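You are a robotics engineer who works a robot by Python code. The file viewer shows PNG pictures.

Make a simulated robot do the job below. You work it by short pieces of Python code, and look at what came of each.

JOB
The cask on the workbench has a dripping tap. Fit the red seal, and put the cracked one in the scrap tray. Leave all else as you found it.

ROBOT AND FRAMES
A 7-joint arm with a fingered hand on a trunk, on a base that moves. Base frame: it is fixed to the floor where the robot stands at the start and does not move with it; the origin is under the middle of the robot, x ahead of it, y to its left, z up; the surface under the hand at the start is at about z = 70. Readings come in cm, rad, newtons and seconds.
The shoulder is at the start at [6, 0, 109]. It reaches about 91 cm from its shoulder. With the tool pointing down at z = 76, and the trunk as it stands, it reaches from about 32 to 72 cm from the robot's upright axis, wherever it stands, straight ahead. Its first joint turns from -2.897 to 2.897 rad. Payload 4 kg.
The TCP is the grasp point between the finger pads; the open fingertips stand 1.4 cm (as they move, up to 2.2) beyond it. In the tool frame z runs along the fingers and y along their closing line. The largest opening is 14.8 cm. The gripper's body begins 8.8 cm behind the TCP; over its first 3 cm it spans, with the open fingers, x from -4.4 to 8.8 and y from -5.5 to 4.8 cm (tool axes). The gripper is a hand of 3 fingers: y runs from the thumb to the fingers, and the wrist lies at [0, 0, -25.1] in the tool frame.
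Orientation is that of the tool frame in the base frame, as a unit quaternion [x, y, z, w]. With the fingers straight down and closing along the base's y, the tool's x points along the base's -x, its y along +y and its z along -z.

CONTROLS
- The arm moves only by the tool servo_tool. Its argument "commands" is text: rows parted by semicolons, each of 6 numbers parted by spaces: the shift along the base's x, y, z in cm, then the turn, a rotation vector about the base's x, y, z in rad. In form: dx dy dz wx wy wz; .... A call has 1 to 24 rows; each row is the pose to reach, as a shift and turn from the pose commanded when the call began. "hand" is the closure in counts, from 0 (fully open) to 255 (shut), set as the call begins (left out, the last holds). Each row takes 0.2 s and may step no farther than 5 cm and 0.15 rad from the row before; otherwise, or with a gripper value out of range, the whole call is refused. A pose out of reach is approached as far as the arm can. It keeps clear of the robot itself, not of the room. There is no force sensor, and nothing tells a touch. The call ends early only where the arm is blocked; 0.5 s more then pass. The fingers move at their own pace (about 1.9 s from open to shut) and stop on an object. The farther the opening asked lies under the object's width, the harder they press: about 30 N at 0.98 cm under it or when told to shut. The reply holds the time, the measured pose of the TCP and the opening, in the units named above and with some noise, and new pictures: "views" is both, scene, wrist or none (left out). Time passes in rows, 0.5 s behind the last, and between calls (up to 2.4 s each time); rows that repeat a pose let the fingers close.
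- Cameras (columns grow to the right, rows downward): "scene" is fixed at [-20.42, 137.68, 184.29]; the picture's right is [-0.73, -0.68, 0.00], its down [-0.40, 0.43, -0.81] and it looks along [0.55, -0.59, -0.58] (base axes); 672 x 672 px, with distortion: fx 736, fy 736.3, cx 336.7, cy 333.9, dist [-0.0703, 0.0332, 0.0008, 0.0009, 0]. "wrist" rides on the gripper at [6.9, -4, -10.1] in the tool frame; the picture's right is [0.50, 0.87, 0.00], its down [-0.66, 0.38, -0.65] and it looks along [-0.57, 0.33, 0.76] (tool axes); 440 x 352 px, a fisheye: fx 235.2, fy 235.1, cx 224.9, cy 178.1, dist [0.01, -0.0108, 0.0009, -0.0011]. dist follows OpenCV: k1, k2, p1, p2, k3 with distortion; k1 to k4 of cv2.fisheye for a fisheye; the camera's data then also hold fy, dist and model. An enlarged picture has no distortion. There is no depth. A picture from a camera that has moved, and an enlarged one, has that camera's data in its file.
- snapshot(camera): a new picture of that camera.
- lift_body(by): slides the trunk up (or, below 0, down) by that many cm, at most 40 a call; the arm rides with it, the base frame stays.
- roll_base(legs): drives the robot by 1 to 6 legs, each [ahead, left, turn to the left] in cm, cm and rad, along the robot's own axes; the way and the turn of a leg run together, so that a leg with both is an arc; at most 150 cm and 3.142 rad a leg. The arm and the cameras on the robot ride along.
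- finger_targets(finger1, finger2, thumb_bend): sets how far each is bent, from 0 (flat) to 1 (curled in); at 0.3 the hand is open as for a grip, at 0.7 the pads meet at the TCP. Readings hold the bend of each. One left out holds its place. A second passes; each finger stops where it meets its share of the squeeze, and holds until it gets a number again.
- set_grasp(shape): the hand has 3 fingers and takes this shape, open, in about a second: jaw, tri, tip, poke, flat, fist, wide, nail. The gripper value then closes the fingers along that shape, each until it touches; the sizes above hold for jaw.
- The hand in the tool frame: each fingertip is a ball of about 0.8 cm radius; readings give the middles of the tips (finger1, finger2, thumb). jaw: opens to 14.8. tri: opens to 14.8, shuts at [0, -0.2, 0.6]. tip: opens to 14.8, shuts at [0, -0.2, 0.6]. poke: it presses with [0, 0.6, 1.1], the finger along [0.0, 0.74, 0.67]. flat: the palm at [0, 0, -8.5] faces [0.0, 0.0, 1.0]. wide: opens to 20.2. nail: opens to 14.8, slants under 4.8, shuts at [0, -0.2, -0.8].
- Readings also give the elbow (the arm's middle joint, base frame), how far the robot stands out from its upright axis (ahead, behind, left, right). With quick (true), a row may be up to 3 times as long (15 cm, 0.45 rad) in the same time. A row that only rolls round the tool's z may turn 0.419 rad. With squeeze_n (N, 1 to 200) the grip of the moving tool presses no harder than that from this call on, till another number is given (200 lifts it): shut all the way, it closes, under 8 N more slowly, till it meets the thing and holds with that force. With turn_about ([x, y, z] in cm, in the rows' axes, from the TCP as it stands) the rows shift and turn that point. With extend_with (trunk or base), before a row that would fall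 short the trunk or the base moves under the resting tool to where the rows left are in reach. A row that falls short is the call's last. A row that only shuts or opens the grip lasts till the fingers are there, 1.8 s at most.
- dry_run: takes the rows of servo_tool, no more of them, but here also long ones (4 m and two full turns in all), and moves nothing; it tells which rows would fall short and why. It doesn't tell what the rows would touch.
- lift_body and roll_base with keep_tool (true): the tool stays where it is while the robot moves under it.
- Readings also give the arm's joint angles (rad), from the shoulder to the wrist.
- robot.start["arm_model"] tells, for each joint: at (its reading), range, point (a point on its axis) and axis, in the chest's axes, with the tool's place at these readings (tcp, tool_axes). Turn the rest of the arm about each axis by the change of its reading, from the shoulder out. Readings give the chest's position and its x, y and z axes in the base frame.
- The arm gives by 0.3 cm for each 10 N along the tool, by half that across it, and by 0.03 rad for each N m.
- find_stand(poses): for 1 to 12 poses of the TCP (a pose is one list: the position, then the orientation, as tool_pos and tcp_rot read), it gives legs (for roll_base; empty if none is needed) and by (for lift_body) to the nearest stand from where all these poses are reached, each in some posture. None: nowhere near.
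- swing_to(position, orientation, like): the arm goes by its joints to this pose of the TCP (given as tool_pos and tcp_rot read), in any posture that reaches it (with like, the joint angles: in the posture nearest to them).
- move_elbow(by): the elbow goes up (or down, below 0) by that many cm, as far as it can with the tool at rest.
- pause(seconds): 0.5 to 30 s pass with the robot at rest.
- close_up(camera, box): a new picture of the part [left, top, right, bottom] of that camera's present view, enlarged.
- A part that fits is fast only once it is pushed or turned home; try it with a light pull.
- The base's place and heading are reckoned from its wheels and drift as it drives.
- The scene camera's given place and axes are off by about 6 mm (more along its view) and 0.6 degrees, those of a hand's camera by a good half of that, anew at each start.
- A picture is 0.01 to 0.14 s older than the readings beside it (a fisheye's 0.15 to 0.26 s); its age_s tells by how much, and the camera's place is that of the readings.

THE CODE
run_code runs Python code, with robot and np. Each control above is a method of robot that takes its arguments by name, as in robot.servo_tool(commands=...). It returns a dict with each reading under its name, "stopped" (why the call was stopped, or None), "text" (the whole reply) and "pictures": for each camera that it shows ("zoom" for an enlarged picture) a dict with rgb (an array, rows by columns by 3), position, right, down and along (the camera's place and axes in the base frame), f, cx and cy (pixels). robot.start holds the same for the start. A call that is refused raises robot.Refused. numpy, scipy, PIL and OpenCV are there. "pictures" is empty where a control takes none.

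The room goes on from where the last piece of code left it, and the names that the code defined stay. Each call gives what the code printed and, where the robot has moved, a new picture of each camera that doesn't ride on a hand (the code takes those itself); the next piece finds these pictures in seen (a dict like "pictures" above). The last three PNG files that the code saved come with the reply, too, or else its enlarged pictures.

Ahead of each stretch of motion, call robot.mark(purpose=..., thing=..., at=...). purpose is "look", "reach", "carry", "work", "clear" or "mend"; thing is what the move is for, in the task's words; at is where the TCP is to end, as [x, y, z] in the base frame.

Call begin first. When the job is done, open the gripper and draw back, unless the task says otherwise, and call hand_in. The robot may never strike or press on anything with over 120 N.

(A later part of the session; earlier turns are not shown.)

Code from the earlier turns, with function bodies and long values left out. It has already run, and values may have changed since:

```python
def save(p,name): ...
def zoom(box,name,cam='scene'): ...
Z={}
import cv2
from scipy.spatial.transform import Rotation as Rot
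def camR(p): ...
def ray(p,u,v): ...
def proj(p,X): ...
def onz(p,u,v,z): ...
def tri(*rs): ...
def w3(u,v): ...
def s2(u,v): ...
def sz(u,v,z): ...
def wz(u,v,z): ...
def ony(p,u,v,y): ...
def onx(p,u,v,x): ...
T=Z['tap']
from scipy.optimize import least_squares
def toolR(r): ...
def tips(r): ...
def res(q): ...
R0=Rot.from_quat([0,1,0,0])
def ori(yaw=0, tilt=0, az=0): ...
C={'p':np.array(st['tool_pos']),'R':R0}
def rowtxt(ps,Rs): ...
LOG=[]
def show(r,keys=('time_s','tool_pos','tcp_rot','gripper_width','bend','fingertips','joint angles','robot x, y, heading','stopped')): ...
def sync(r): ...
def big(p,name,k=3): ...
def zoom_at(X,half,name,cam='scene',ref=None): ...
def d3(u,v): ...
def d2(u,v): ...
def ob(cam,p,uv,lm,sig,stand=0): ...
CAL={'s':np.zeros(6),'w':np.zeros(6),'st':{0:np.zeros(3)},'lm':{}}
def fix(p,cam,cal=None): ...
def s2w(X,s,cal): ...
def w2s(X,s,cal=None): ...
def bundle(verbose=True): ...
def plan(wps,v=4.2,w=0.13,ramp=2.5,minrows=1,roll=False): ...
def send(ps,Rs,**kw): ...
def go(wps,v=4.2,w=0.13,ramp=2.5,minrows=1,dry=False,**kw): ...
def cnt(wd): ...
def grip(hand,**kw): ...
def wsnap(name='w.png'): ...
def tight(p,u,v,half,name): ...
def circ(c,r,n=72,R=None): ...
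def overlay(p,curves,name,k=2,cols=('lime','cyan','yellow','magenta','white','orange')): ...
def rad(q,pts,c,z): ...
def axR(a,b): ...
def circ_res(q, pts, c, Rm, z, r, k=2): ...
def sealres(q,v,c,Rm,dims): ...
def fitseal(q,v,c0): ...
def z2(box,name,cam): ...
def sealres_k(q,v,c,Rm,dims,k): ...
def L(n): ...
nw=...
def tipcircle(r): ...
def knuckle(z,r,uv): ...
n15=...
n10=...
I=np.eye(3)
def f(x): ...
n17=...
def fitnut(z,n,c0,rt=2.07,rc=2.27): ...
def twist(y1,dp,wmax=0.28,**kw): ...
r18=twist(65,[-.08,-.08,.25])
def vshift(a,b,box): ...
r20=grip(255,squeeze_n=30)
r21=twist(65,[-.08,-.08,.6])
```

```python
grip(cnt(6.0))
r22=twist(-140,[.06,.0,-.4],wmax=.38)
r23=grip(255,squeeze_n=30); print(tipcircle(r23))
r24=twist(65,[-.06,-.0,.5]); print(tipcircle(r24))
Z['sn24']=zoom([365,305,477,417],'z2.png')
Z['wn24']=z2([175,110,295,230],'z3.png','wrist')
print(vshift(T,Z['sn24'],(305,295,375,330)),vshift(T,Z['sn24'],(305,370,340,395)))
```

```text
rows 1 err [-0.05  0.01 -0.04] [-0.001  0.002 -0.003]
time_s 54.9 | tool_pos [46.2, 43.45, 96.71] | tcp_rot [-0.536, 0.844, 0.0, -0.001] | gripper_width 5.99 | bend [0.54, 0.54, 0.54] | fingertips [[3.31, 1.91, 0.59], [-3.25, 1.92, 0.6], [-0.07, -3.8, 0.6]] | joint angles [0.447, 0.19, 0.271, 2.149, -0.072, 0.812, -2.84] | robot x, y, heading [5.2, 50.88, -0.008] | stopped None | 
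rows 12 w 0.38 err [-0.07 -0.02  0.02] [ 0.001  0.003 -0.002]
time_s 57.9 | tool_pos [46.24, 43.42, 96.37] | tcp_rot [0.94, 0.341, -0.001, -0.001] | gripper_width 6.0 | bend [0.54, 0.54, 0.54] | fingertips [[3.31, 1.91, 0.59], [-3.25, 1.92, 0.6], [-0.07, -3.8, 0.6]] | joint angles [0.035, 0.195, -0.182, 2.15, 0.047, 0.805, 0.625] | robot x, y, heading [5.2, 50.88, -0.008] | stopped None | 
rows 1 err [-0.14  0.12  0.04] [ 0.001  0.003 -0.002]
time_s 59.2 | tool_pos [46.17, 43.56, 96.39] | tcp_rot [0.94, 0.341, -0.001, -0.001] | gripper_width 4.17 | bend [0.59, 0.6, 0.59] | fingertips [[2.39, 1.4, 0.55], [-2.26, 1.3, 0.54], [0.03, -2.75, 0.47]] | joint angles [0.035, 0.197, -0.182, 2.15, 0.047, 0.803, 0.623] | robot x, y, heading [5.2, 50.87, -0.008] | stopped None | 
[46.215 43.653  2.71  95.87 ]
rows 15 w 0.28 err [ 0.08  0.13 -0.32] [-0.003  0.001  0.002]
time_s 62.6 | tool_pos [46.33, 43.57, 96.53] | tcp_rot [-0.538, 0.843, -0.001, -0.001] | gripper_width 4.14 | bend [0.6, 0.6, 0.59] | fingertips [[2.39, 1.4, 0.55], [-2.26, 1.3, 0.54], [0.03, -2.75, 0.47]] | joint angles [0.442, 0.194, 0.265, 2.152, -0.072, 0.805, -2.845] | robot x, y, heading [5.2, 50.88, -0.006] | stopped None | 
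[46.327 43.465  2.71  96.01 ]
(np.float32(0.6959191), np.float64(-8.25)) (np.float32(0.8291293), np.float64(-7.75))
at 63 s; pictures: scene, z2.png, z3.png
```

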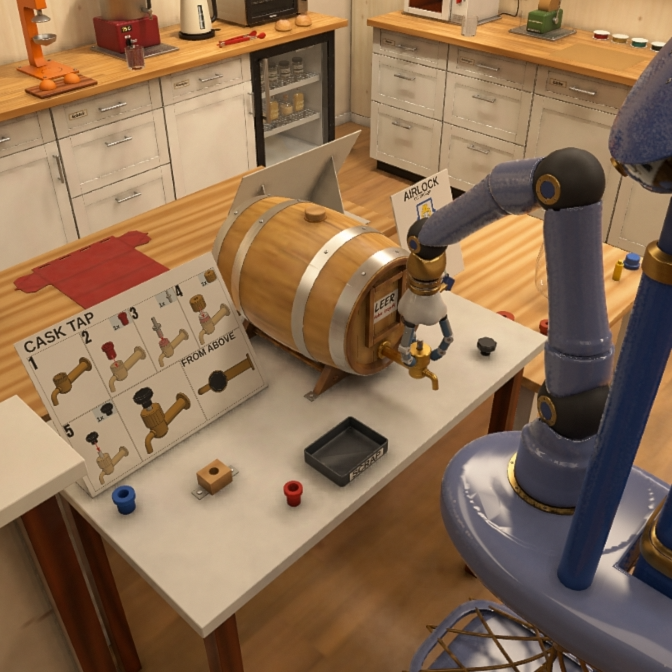

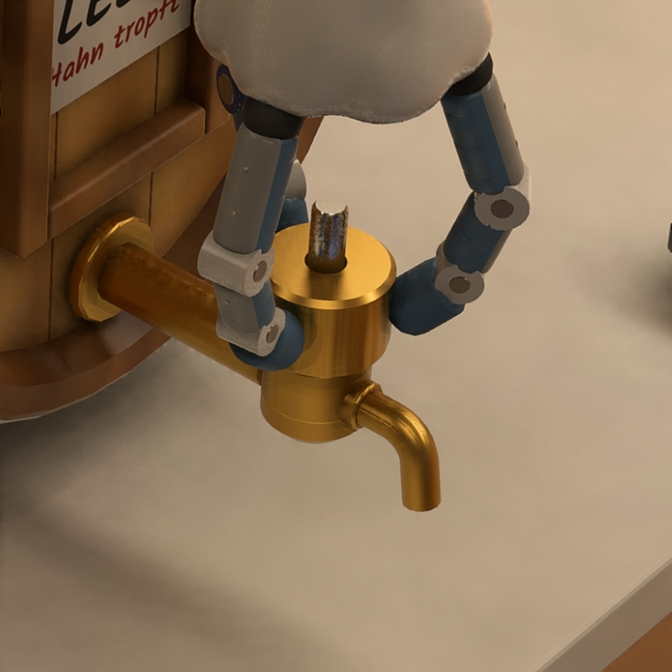

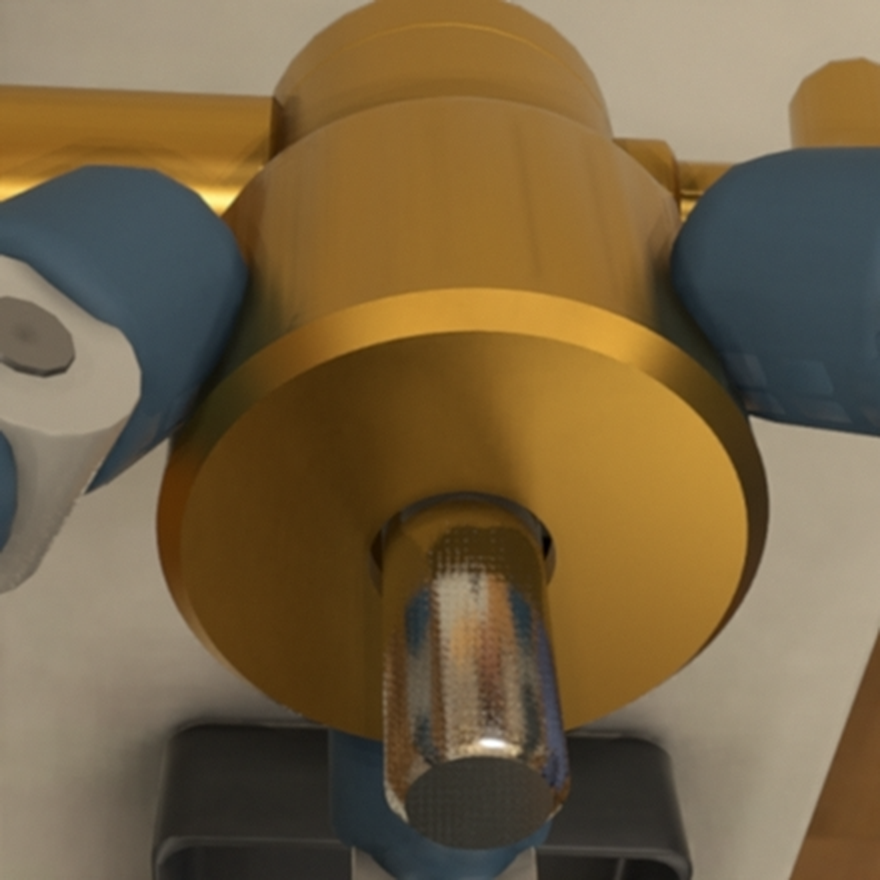

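```python
grip(cnt(6.0))
r25=twist(-140,[.04,.04,-.42],wmax=.38)
r26=grip(255,squeeze_n=30); print(tipcircle(r26))
r27=twist(65,[-.04,-.02,.55]); print(tipcircle(r27))
Z['sn27']=zoom([365,305,477,417],'z2.png')
Z['wn27']=z2([175,110,295,230],'z3.png','wrist')
print(vshift(T,Z['sn27'],(305,295,375,330)),vshift(T,Z['sn27'],(305,370,340,395)))
```

```text
rows 1 err [-0.07  0.02  0.18] [-0.002 -0.001  0.002]
time_s 63.8 | tool_pos [46.18, 43.46, 97.03] | tcp_rot [-0.538, 0.843, -0.001, 0.0] | gripper_width 6.07 | bend [0.54, 0.54, 0.54] | fingertips [[3.34, 1.85, 0.53], [-3.33, 1.87, 0.47], [0.04, -3.67, 0.61]] | joint angles [0.442, 0.185, 0.265, 2.149, -0.068, 0.815, -2.843] | robot x, y, heading [5.2, 50.87, -0.008] | stopped None | 
rows 12 w 0.38 err [-0.12  0.09 -0.02] [ 0.002  0.001 -0.004]
time_s 66.6 | tool_pos [46.17, 43.57, 96.41] | tcp_rot [0.94, 0.34, 0.0, -0.001] | gripper_width 6.08 | bend [0.54, 0.54, 0.54] | fingertips [[3.34, 1.85, 0.53], [-3.33, 1.87, 0.47], [0.04, -3.67, 0.61]] | joint angles [0.04, 0.192, -0.175, 2.152, 0.047, 0.801, 0.628] | robot x, y, heading [5.2, 50.88, -0.008] | stopped None | 
rows 1 err [-0.12  0.06 -0.14] [ 0.002  0.001 -0.002]
time_s 68.3 | tool_pos [46.17, 43.54, 96.29] | tcp_rot [0.94, 0.341, 0.0, -0.001] | gripper_width 4.24 | bend [0.6, 0.6, 0.59] | fingertips [[2.4, 1.41, 0.47], [-2.26, 1.39, 0.53], [0.01, -2.57, 0.48]] | joint angles [0.04, 0.194, -0.173, 2.154, 0.047, 0.799, 0.627] | robot x, y, heading [5.2, 50.88, -0.008] | stopped None | 
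[46.291 43.514  2.669 95.797]
rows 15 w 0.28 err [ 0.03  0.12 -0.37] [0.    0.    0.002]
time_s 71.8 | tool_pos [46.28, 43.58, 96.61] | tcp_rot [-0.538, 0.843, 0.0, 0.0] | gripper_width 4.19 | bend [0.6, 0.6, 0.59] | fingertips [[2.4, 1.41, 0.47], [-2.26, 1.39, 0.53], [0.01, -2.57, 0.48]] | joint angles [0.442, 0.192, 0.265, 2.15, -0.072, 0.806, -2.843] | robot x, y, heading [5.2, 50.88, -0.008] | stopped None | 
[46.159 43.553  2.669 96.117]
(np.float32(0.70058423), np.float64(-11.25)) (np.float32(0.8361809), np.float64(-11.25))
at 72 s; pictures: scene, z2.png, z3.png
```

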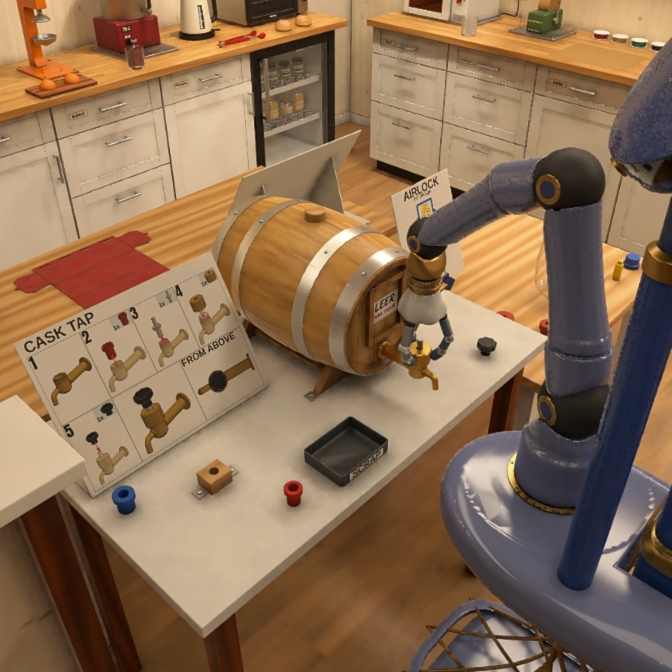

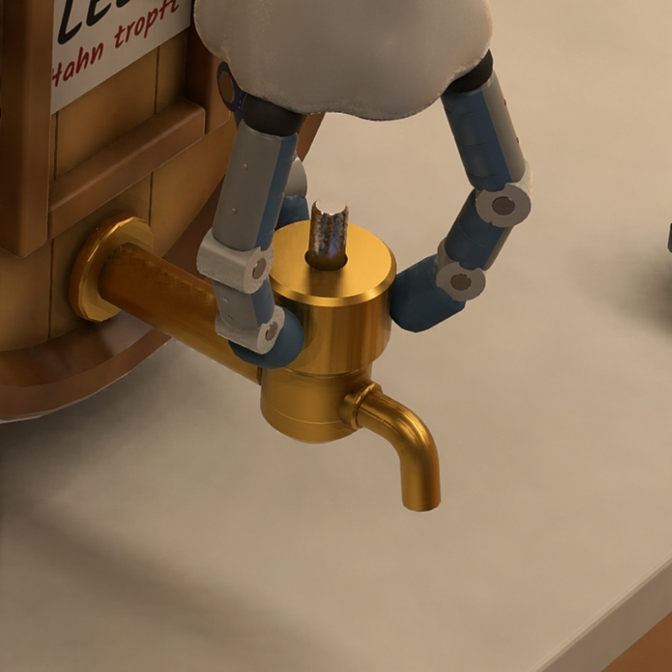

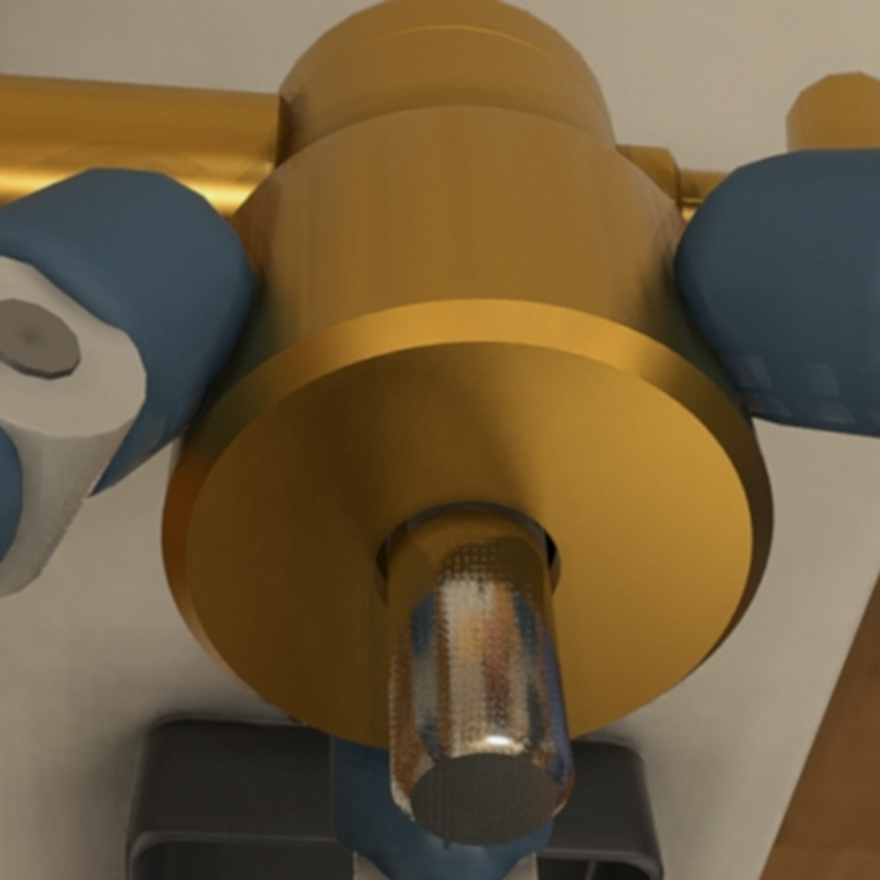

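```python
def nutrise(name='z2.png'):
    z=zoom([365,305,477,417],name); return z,vshift(T,z,(305,295,375,330))
grip(cnt(6.0))
twist(-146,[.04,.04,-.42],wmax=.38)
r=grip(255,squeeze_n=30); print(tipcircle(r))
r28=twist(69,[-.04,-.02,.55]); print(tipcircle(r28))
Z['sn28'],dv=nutrise(); print(dv)
Z['wn28']=z2([175,110,295,230],'z3.png','wrist')
```

```text
rows 1 err [-0.01  0.06  0.06] [0.    0.    0.002]
time_s 73.2 | tool_pos [46.24, 43.52, 97.04] | tcp_rot [-0.538, 0.843, 0.0, 0.0] | gripper_width 5.93 | bend [0.54, 0.54, 0.54] | fingertips [[3.16, 1.82, 0.66], [-3.21, 1.9, 0.64], [0.01, -3.79, 0.68]] | joint angles [0.443, 0.183, 0.267, 2.145, -0.068, 0.82, -2.843] | robot x, y, heading [5.2, 50.87, -0.008] | stopped None | 
rows 12 w 0.38 err [-0.06  0.15  0.18] [0.003 0.003 0.001]
time_s 76.2 | tool_pos [46.23, 43.65, 96.74] | tcp_rot [0.956, 0.293, -0.001, -0.002] | gripper_width 5.95 | bend [0.54, 0.54, 0.54] | fingertips [[3.16, 1.82, 0.66], [-3.29, 1.88, 0.59], [0.01, -3.79, 0.68]] | joint angles [0.033, 0.188, -0.183, 2.152, 0.051, 0.808, 0.724] | robot x, y, heading [5.2, 50.88, -0.008] | stopped None | 
rows 1 err [-0.04  0.18  0.15] [ 0.003  0.003 -0.001]
time_s 77.5 | tool_pos [46.25, 43.68, 96.71] | tcp_rot [0.956, 0.292, -0.001, -0.002] | gripper_width 4.03 | bend [0.59, 0.6, 0.6] | fingertips [[2.42, 1.4, 0.45], [-2.42, 1.38, 0.49], [-0.03, -2.51, 0.48]] | joint angles [0.031, 0.188, -0.183, 2.15, 0.051, 0.808, 0.728] | robot x, y, heading [5.2, 50.88, -0.008] | stopped None | 
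[46.359 43.526  2.701 96.236]
rows 16 w 0.28 err [ 0.15  0.09 -0.29] [-0.001  0.002  0.001]
time_s 81.1 | tool_pos [46.4, 43.57, 96.82] | tcp_rot [-0.567, 0.824, 0.0, -0.001] | gripper_width 4.0 | bend [0.6, 0.6, 0.6] | fingertips [[2.4, 1.3, 0.48], [-2.31, 1.38, 0.53], [-0.03, -2.51, 0.48]] | joint angles [0.445, 0.19, 0.271, 2.147, -0.072, 0.812, -2.911] | robot x, y, heading [5.2, 50.88, -0.008] | stopped None | 
[46.264 43.595  2.646 96.323]
(np.float32(0.6803255), np.float64(-14.0))
at 81 s; pictures: scene, z2.png, z3.png
```

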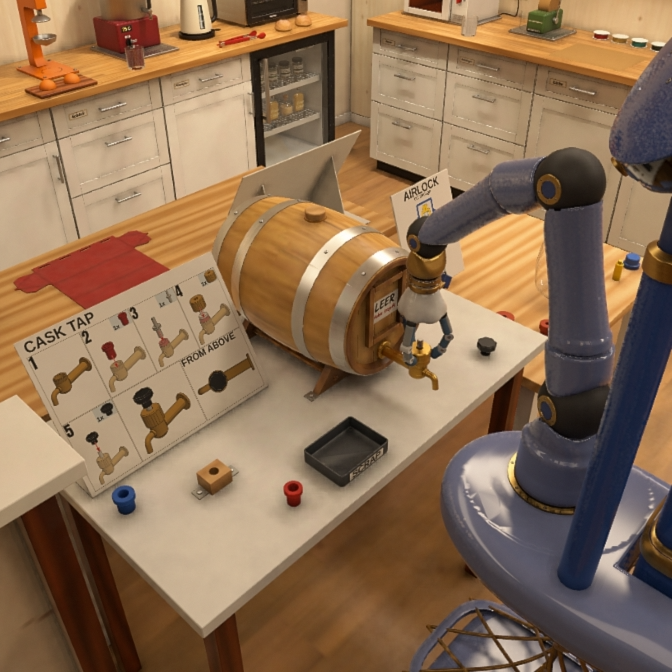

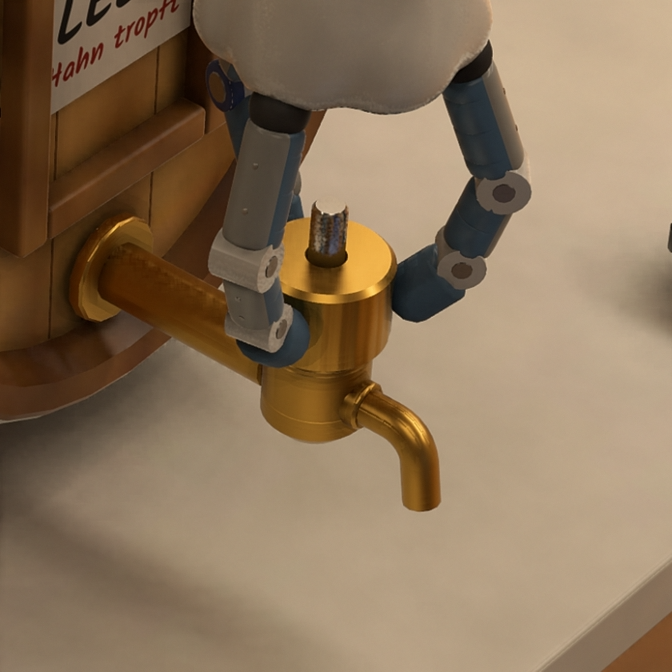

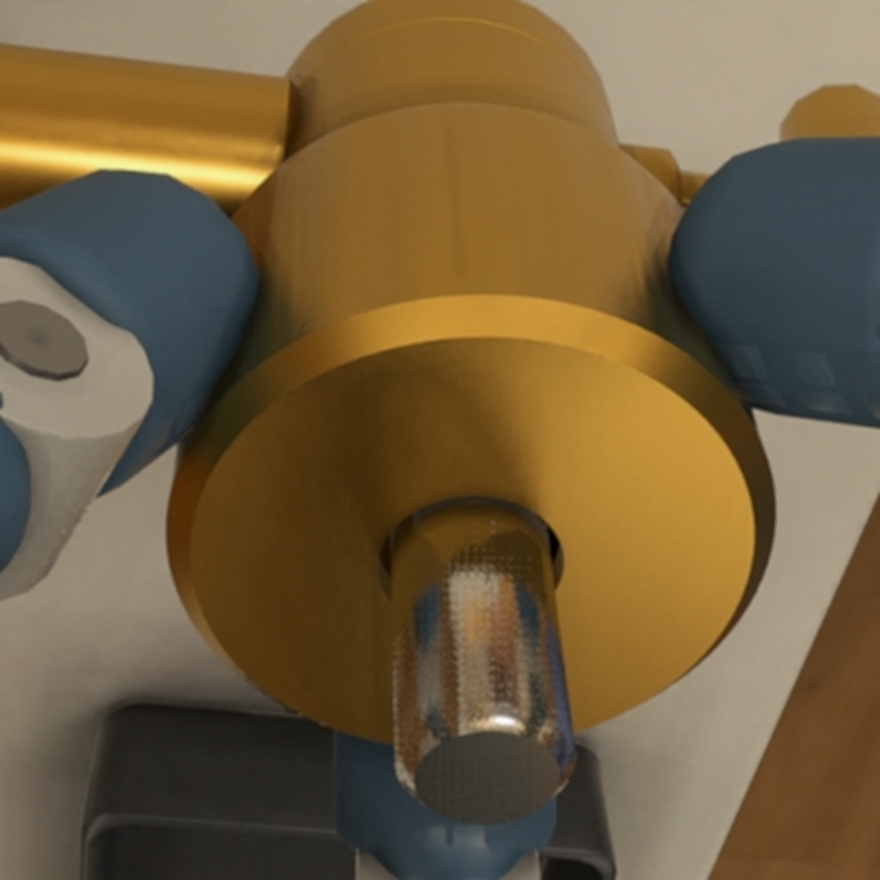

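```python
grip(cnt(6.0))
twist(-146,[.04,.02,-.45],wmax=.38)
r=grip(255,squeeze_n=30); print(tipcircle(r))
r29=twist(69,[-.04,-.02,.6]); print(tipcircle(r29))
Z['sn29'],dv=nutrise(); print(dv)
Z['wn29']=z2([175,110,295,230],'z3.png','wrist')
```

```text
rows 1 err [-0.07  0.25  0.03] [-0.001  0.002 -0.001]
time_s 82.3 | tool_pos [46.18, 43.73, 97.14] | tcp_rot [-0.566, 0.824, 0.0, -0.001] | gripper_width 5.93 | bend [0.54, 0.55, 0.54] | fingertips [[3.18, 1.76, 0.55], [-3.15, 1.82, 0.52], [0.01, -3.77, 0.63]] | joint angles [0.445, 0.182, 0.271, 2.143, -0.068, 0.826, -2.911] | robot x, y, heading [5.19, 50.88, -0.008] | stopped None | 
rows 12 w 0.38 err [-0.15  0.04 -0.01] [ 0.002 -0.001 -0.003]
time_s 85.1 | tool_pos [46.14, 43.54, 96.65] | tcp_rot [0.957, 0.291, 0.001, -0.001] | gripper_width 5.95 | bend [0.54, 0.55, 0.54] | fingertips [[3.2, 1.92, 0.62], [-3.2, 1.91, 0.5], [0.01, -3.77, 0.63]] | joint angles [0.031, 0.188, -0.183, 2.15, 0.049, 0.808, 0.733] | robot x, y, heading [5.2, 50.88, -0.008] | stopped None | 
rows 1 err [-0.11  0.12 -0.07] [ 0.001  0.002 -0.001]
time_s 86.4 | tool_pos [46.18, 43.62, 96.59] | tcp_rot [0.956, 0.292, -0.001, -0.001] | gripper_width 3.78 | bend [0.6, 0.6, 0.6] | fingertips [[2.44, 1.35, 0.56], [-2.42, 1.37, 0.52], [0.0, -2.65, 0.66]] | joint angles [0.031, 0.188, -0.183, 2.152, 0.049, 0.806, 0.728] | robot x, y, heading [5.2, 50.88, -0.008] | stopped None | 
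[46.233 43.548  2.741 96.01 ]
rows 16 w 0.28 err [-0.11  0.16  0.14] [-0.002 -0.001  0.004]
time_s 90.1 | tool_pos [46.14, 43.64, 97.4] | tcp_rot [-0.568, 0.823, -0.001, 0.0] | gripper_width 3.94 | bend [0.6, 0.6, 0.6] | fingertips [[2.44, 1.35, 0.56], [-2.29, 1.29, 0.63], [0.1, -2.65, 0.47]] | joint angles [0.44, 0.176, 0.264, 2.143, -0.065, 0.827, -2.922] | robot x, y, heading [5.2, 50.88, -0.008] | stopped None | 
[46.071 43.568  2.689 96.847]
(np.float32(0.1027399), np.float64(5.75))
at 90 s; pictures: scene, z2.png, z3.png
```

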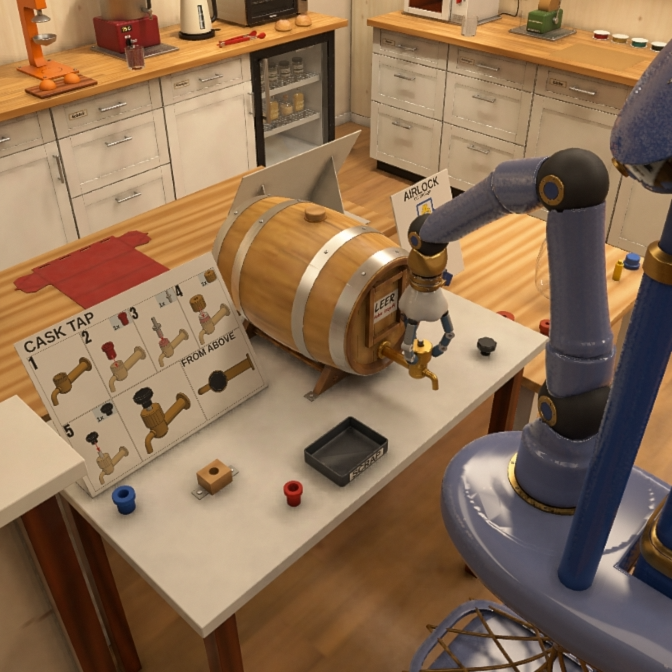

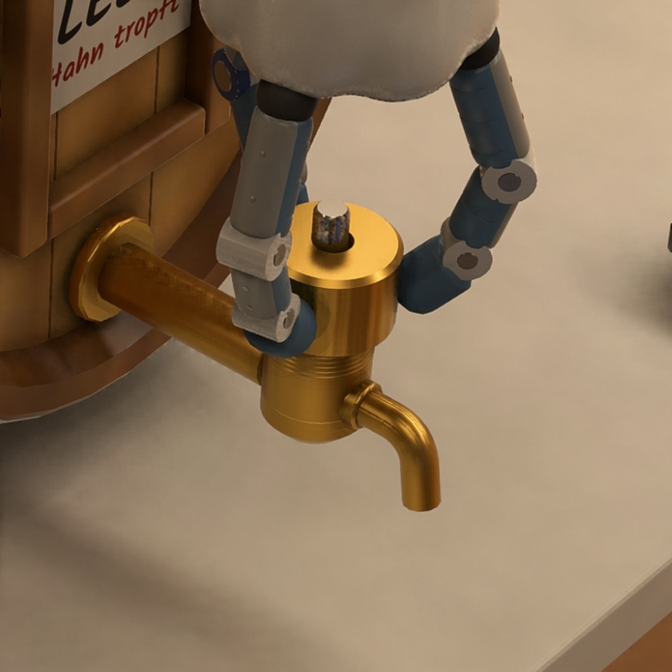

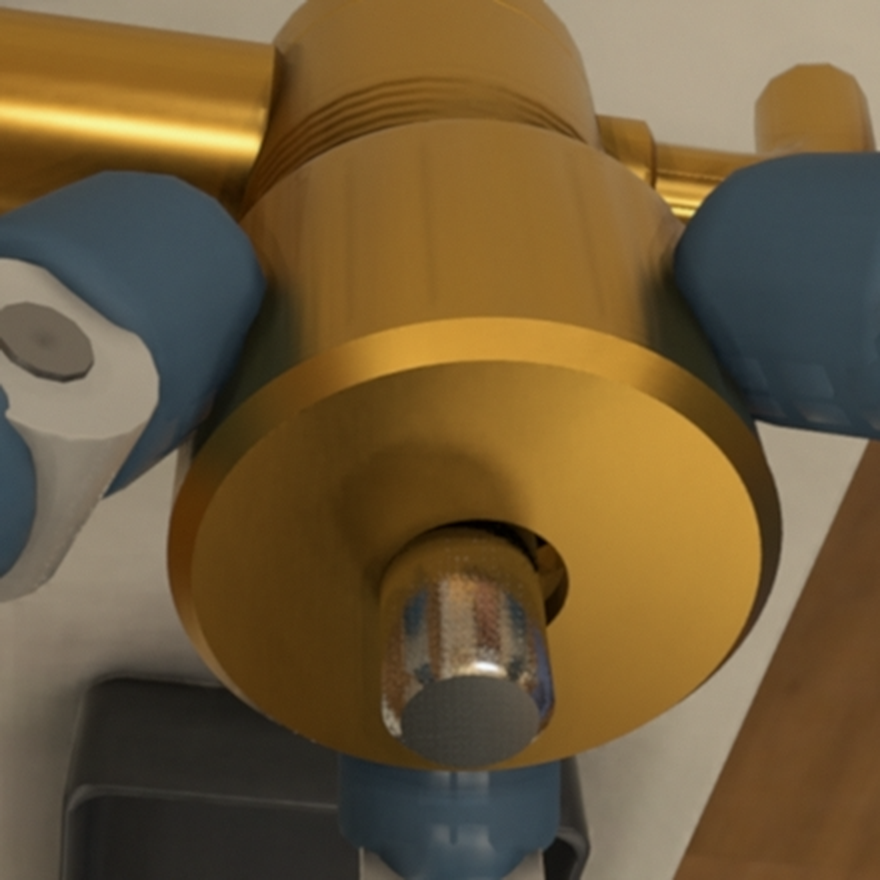

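```python
robot.mark(purpose='carry',thing='tap nut',at=[44,31,87.1])
p0=C['p'].copy(); Rn=C['R']
r30=send([p0+[.2,.02,d] for d in (.15,.7,1.6,2.8,4.2,5.3)],[Rn]*6)
Z['sn30']=zoom([365,285,477,397],'z2.png')
Z['wn30']=z2([175,90,295,210],'z3.png','wrist')
```

```text
rows 6 err [-0.05  0.18  0.01] [-0.002 -0.001  0.002]
time_s 92.3 | tool_pos [46.4, 43.68, 102.57] | tcp_rot [-0.567, 0.823, -0.001, 0.0] | gripper_width 3.86 | bend [0.6, 0.6, 0.6] | fingertips [[2.25, 1.45, 0.57], [-2.28, 1.39, 0.53], [0.1, -2.65, 0.47]] | joint angles [0.445, 0.093, 0.267, 2.059, -0.031, 0.993, -2.944] | robot x, y, heading [5.2, 50.88, -0.008] | stopped None |
at 92 s; pictures: scene, z2.png, z3.png
```

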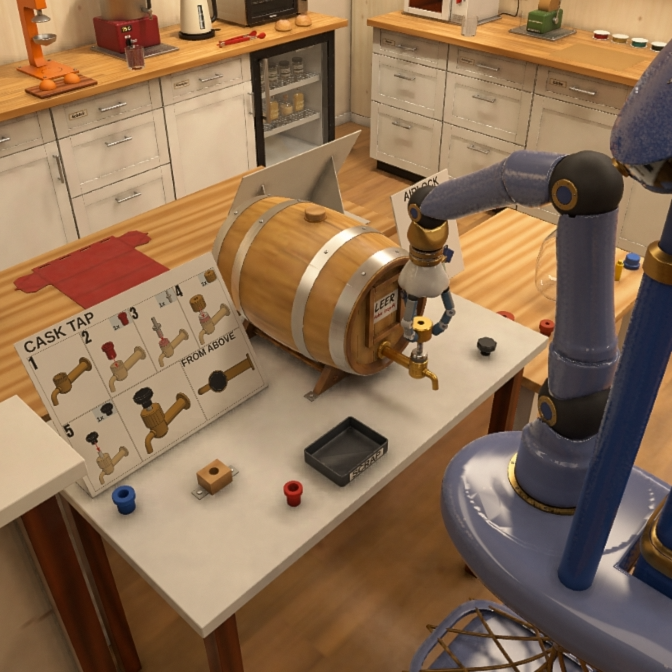

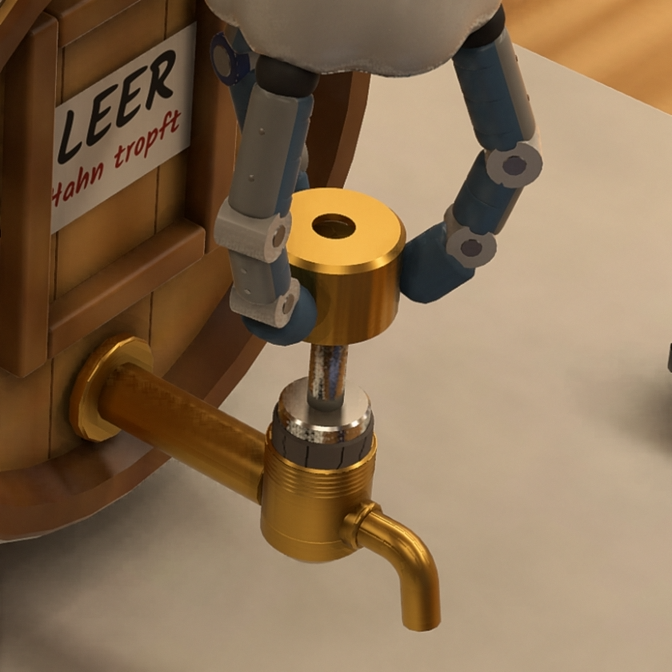

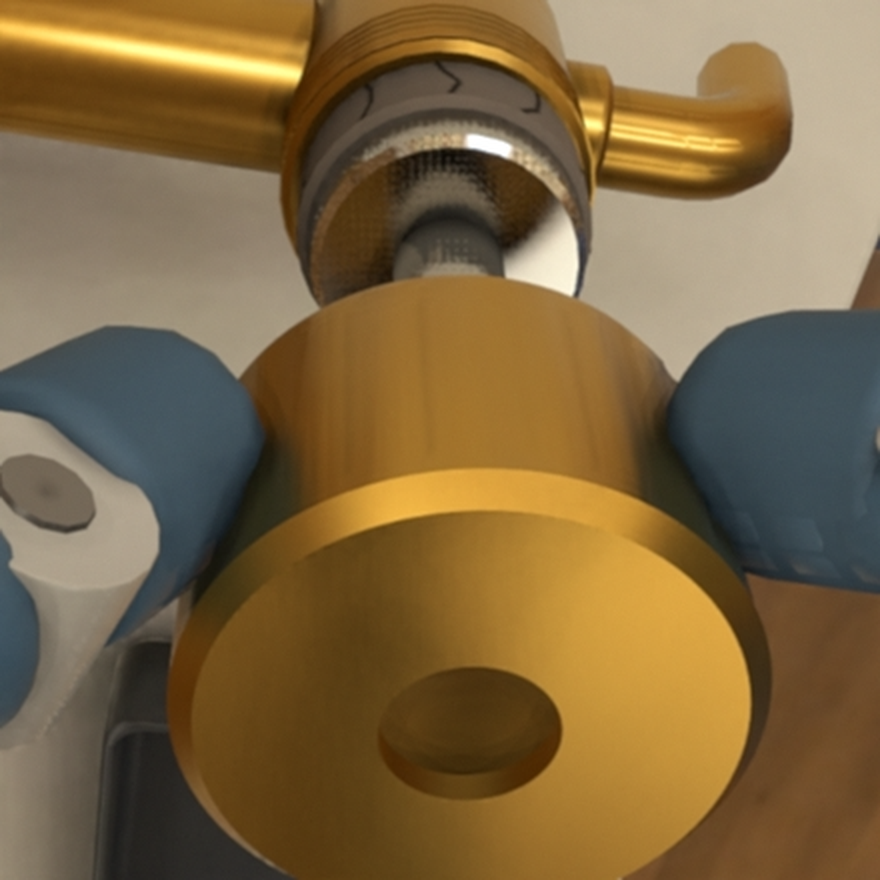

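```python
r31=go([([45.8,39,103],ori(58)),([44.3,32,98.5],ori(42)),([44,31,91],ori(36)),([44,31,87.08],ori(35))],v=3.6,ramp=3.5)
Z['wn31']=z2([175,110,295,230],'z1.png','wrist')
Z['sn31']=zoom_at(s2w([44,31,87],2,CAL),36,'z2.png')
Z['tap31']=zoom([392,325,448,381],'z3.png')
```

```text
rows 10 err [-0.09  0.22 -0.07] [-0.002 -0.001  0.005]
time_s 94.8 | tool_pos [43.91, 31.22, 87.01] | tcp_rot [-0.303, 0.953, -0.001, 0.0] | gripper_width 3.86 | bend [0.6, 0.6, 0.6] | fingertips [[2.25, 1.45, 0.57], [-2.28, 1.39, 0.53], [0.1, -2.65, 0.47]] | joint angles [0.588, 0.452, 0.061, 2.138, -0.047, 0.552, -2.684] | robot x, y, heading [5.2, 50.88, -0.008] | stopped None |
at 95 s; pictures: scene, z1.png, z2.png, z3.png
```

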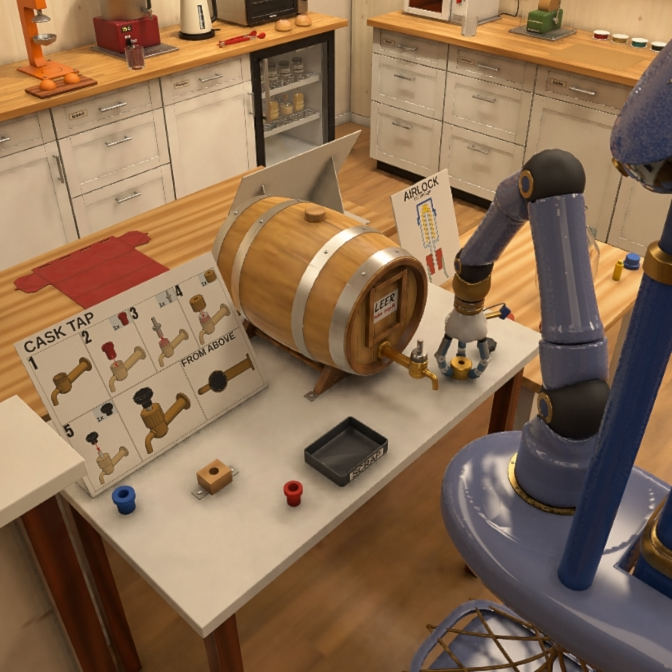

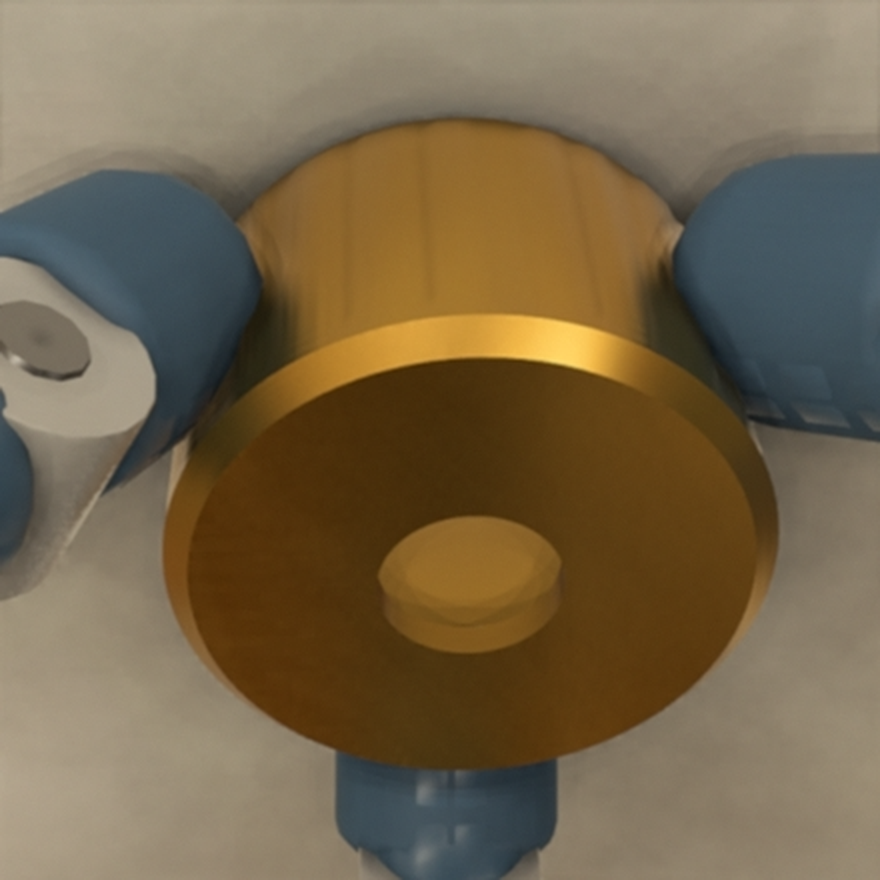

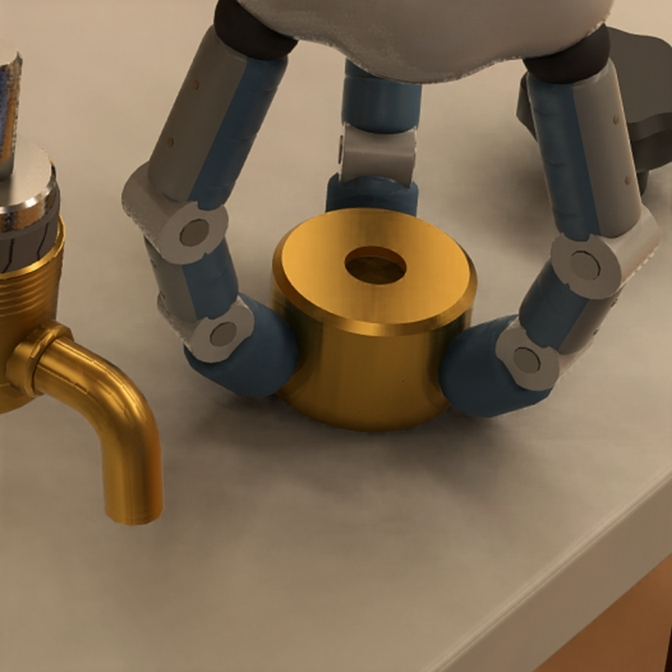

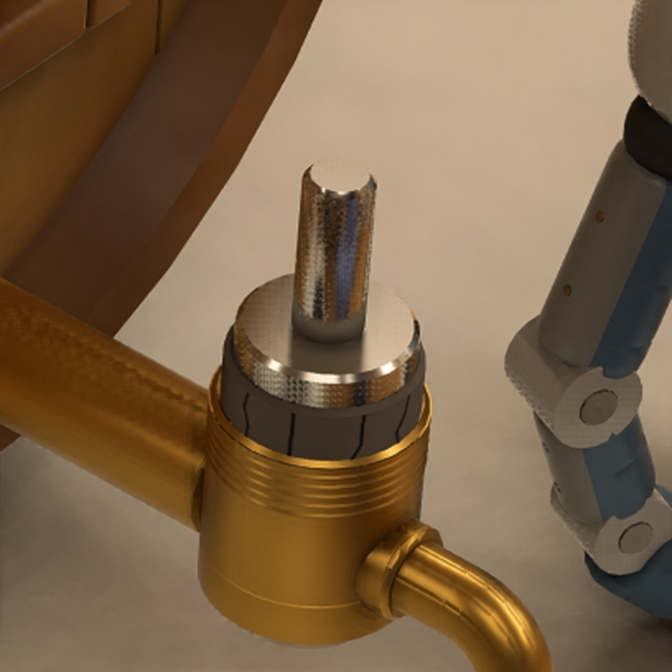

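```python
robot.mark(purpose='clear',thing='tap nut',at=[44,31,92])
r32=grip(cnt(6.0)); nutspot=np.array(r32['tool_pos'])
Z['wn32']=z2([175,110,295,230],'z1.png','wrist')
qs=fix(Z['tap31'],'s'); A=CAL['lm']['spintop']
def f(x):
    c=np.array([x[0],x[1],0.])
    return np.r_[circ_res(qs,[(309,177),(320,162),(345,159),(370,172),(362,189),(338,193),(318,188)],c,I,99.36,x[2],1),
      circ_res(qs,[(292,318),(305,336),(330,342),(355,337),(366,324)],c,I,x[3],x[4],1),
      circ_res(qs,[(240,315),(258,352),(300,372),(345,374),(395,360),(414,330),(395,292),(265,286)],c,I,x[3],x[5],1),
      circ_res(qs,[(240,375),(270,397),(330,408),(385,396),(412,370)],c,I,x[6],x[5]+.1,1),
      circ_res(qs,[(222,405),(250,442),(320,460),(380,452),(420,415)],c,I,x[7],x[8],1)]
s=least_squares(f,[A[0],A[1],.5,96.5,.6,1.4,95.9,94.9,1.65]); print(s.x,np.abs(s.fun).max(),A)
robot.mark(purpose='reach',thing='tap spindle',at=[46.2,43.6,97.9])
Ry=ori(35)
r33=go([([44,31.3,92],Ry),([44.8,35,100.5],Ry),([46,42,103],Ry),([46.28,43.45,101.8],Ry)],v=3.8)
Z['wp33']=z2([180,100,290,210],'z2.png','wrist')
```

```text
rows 1 err [-0.08  0.22 -0.1 ] [-0.002 -0.001  0.005]
time_s 96.0 | tool_pos [43.92, 31.22, 86.98] | tcp_rot [-0.303, 0.953, -0.001, 0.0] | gripper_width 5.93 | bend [0.54, 0.54, 0.54] | fingertips [[3.32, 1.91, 0.58], [-3.32, 1.9, 0.63], [0.02, -3.69, 0.58]] | joint angles [0.588, 0.454, 0.061, 2.138, -0.047, 0.55, -2.684] | robot x, y, heading [5.2, 50.88, -0.008] | stopped None | 
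[45.851 43.983  0.489 96.397  0.582  1.408 95.782 94.803  1.643] 3.058066314727148 [45.92  43.914 99.364]
rows 9 err [-0.15  0.08  0.08] [-0.002 -0.001  0.005]
time_s 98.3 | tool_pos [46.13, 43.53, 101.88] | tcp_rot [-0.303, 0.953, -0.001, 0.0] | gripper_width 6.02 | bend [0.54, 0.54, 0.54] | fingertips [[3.32, 1.91, 0.58], [-3.32, 1.9, 0.63], [0.0, -3.81, 0.56]] | joint angles [0.401, 0.098, 0.215, 2.075, -0.024, 0.969, -2.365] | robot x, y, heading [5.2, 50.87, -0.008] | stopped None |
at 98 s; pictures: scene, z1.png, z2.png
```

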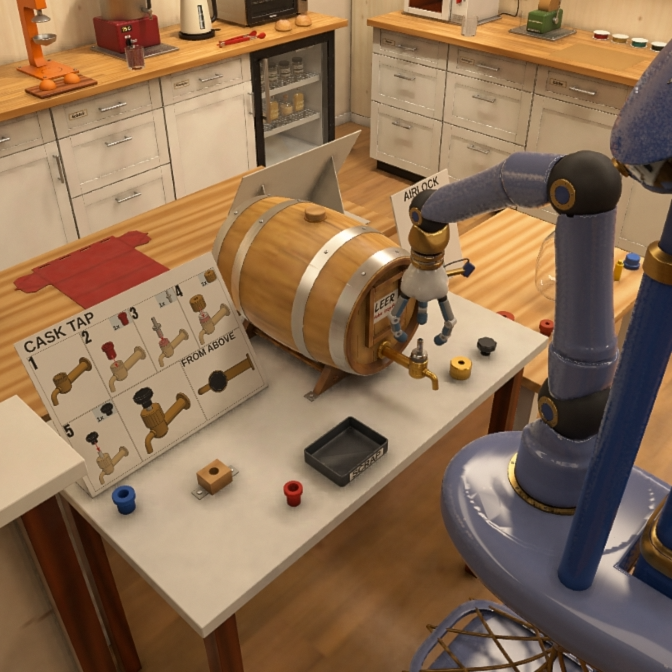

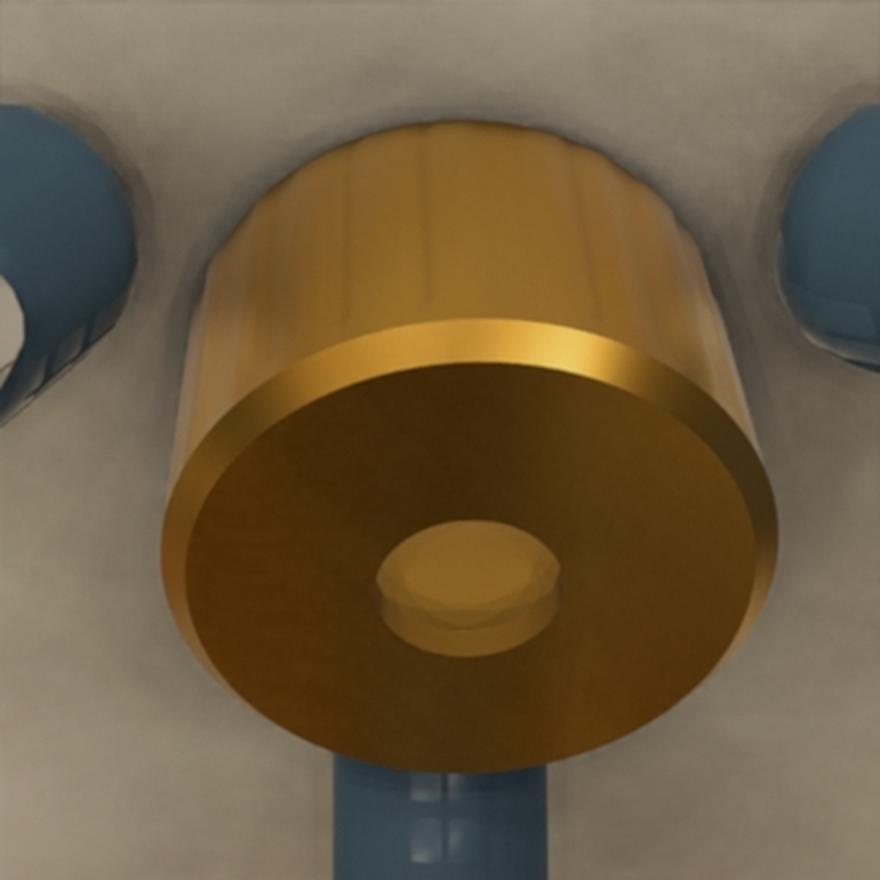

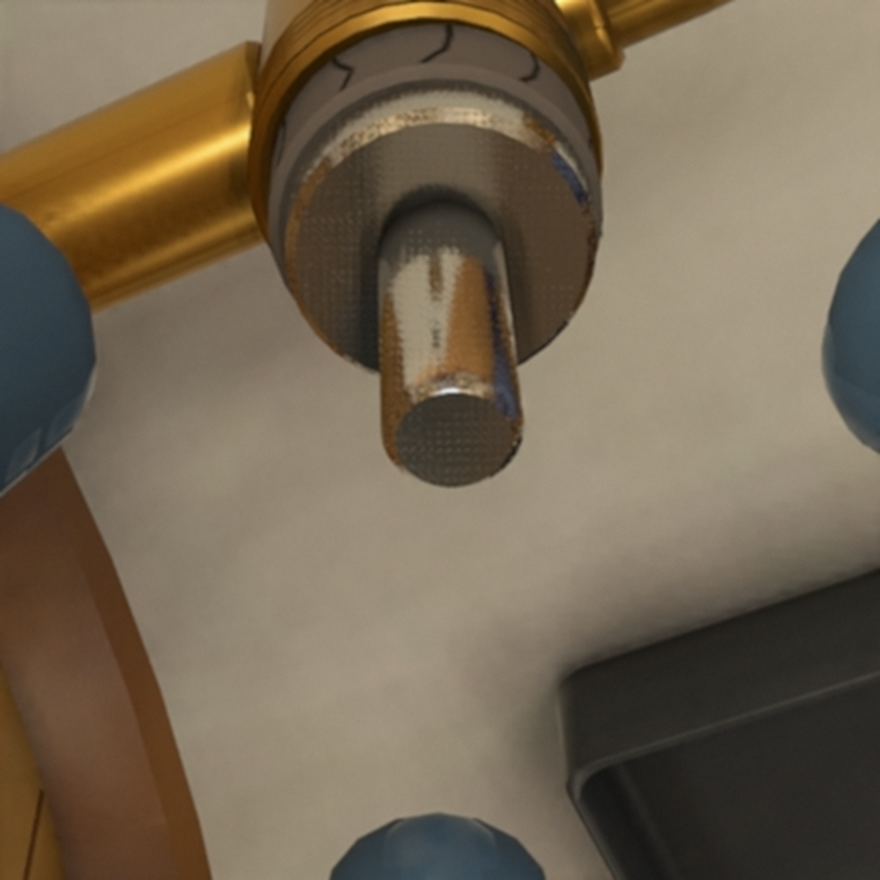

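```python
qw=fix(Z['wp33'],'w'); sp=onz(qw,*d2(453,439),99.36); print(sp, onz(qw,*d2(442,256),96.4))
e=np.array(r33['tool_pos'])-C['p']
r34=go([([sp[0]-e[0],sp[1]-e[1],97.92],Ry)],v=1.8,hand=cnt(3.0))
Z['wp34']=z2([180,110,290,220],'z1.png','wrist')
Z['sp34']=zoom([392,325,448,381],'z2.png')
```

```text
[46.177 43.878 99.36 ] [46.148 43.844 96.4  ]
rows 4 err [-0.167  0.152 -0.09 ] [-0.002 -0.001  0.005]
time_s 99.5 | tool_pos [46.16, 43.95, 97.83] | tcp_rot [-0.303, 0.953, -0.001, 0.0] | gripper_width 2.82 | bend [0.63, 0.63, 0.62] | fingertips [[1.8, 0.97, 0.55], [-1.84, 1.09, 0.63], [-0.04, -2.23, 0.62]] | joint angles [0.387, 0.164, 0.215, 2.136, -0.044, 0.845, -2.337] | robot x, y, heading [5.2, 50.88, -0.008] | stopped None |
at 99 s; pictures: scene, z1.png, z2.png
```

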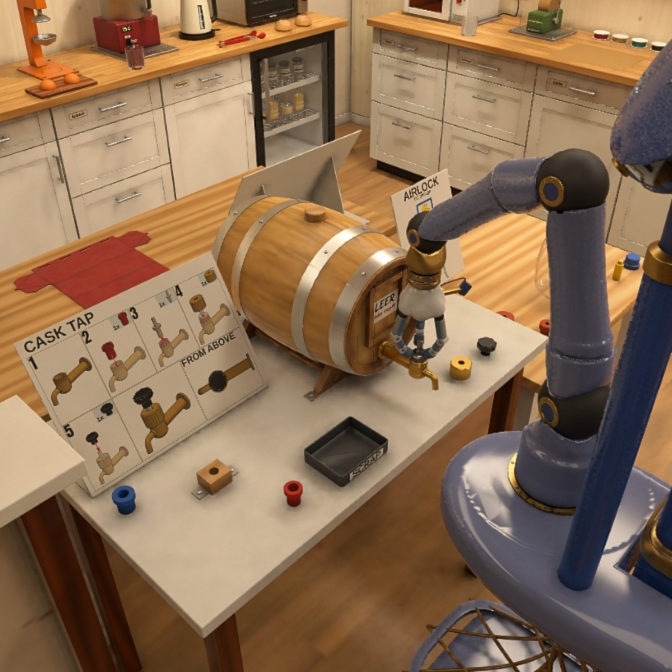

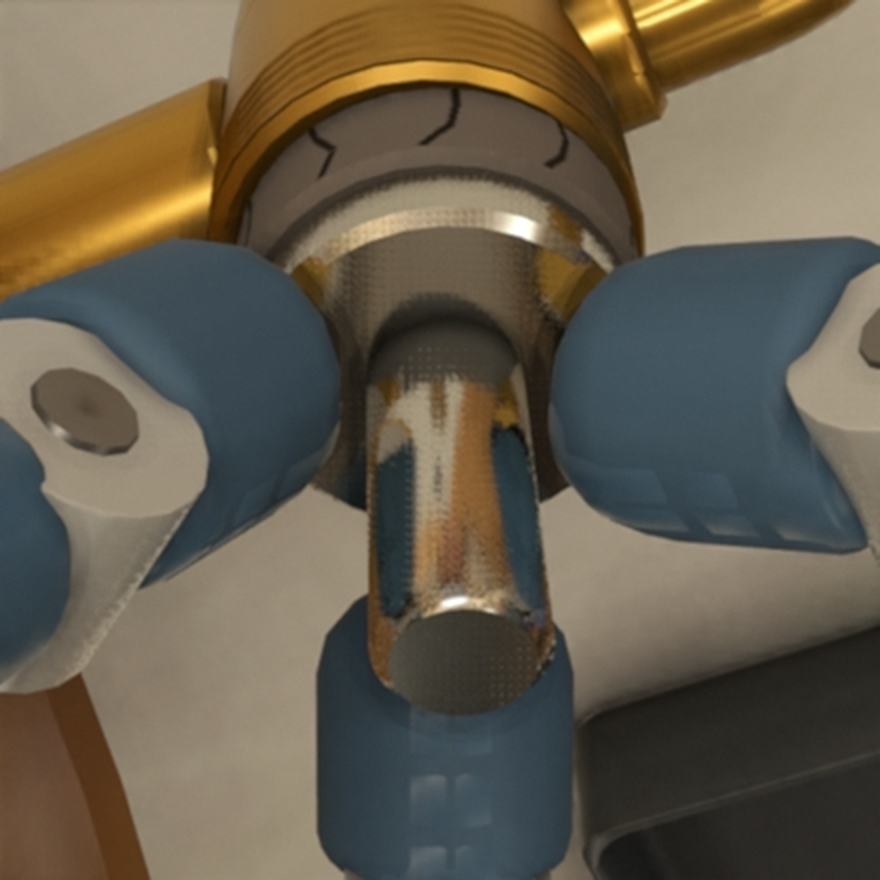

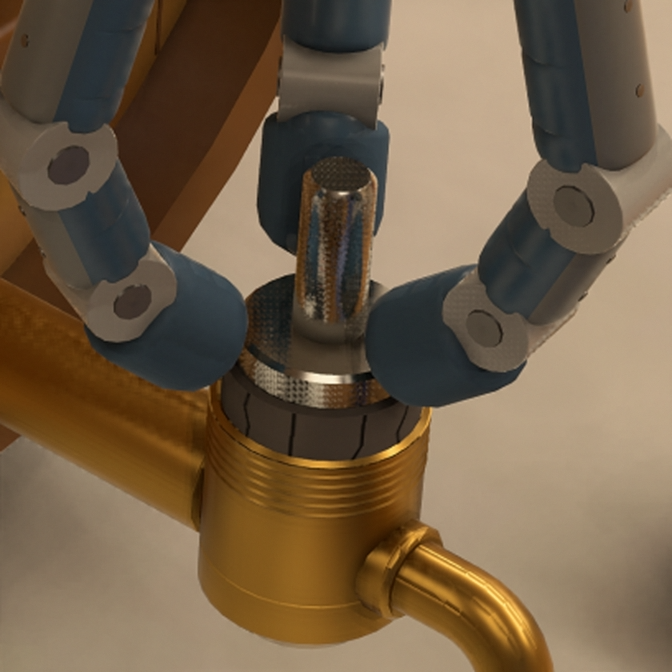

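```python
Z['sp34b']=zoom([400,340,440,366],'z2.png')
qs=fix(Z['sp34b'],'s')
print(Z['sp34b']['rgb'].shape,[proj(qs,s2w(t,2,CAL)) for t in tips(r34)])
def ballring(q,c,r=.8):
    d=np.array(c)-q['position']; d/=np.linalg.norm(d); a=np.cross(d,[0,0,1]); a/=np.linalg.norm(a); b=np.cross(d,a)
    t=np.linspace(0,2*np.pi,40); return np.array(c)+r*(np.outer(np.cos(t),a)+np.outer(np.sin(t),b))
overlay(qs,[ballring(qs,s2w(t,2,CAL)) for t in tips(r34)]+[circ([45.851,43.983,96.397],1.408)],'z2.png')
qw=fix(Z['wp34'],'w')
overlay(qw,[ballring(qw,t) for t in tips(r34)]+[circ([46.15,43.7,96.4],1.408),circ([46.15,43.7,99.36],.49)],'z1.png')
```

```text
(672, 672, 3) [array([457.641, 326.093]), array([163.562, 314.068]), array([319.192, 166.262])]
at 99 s; pictures: z2.png, z1.png
```

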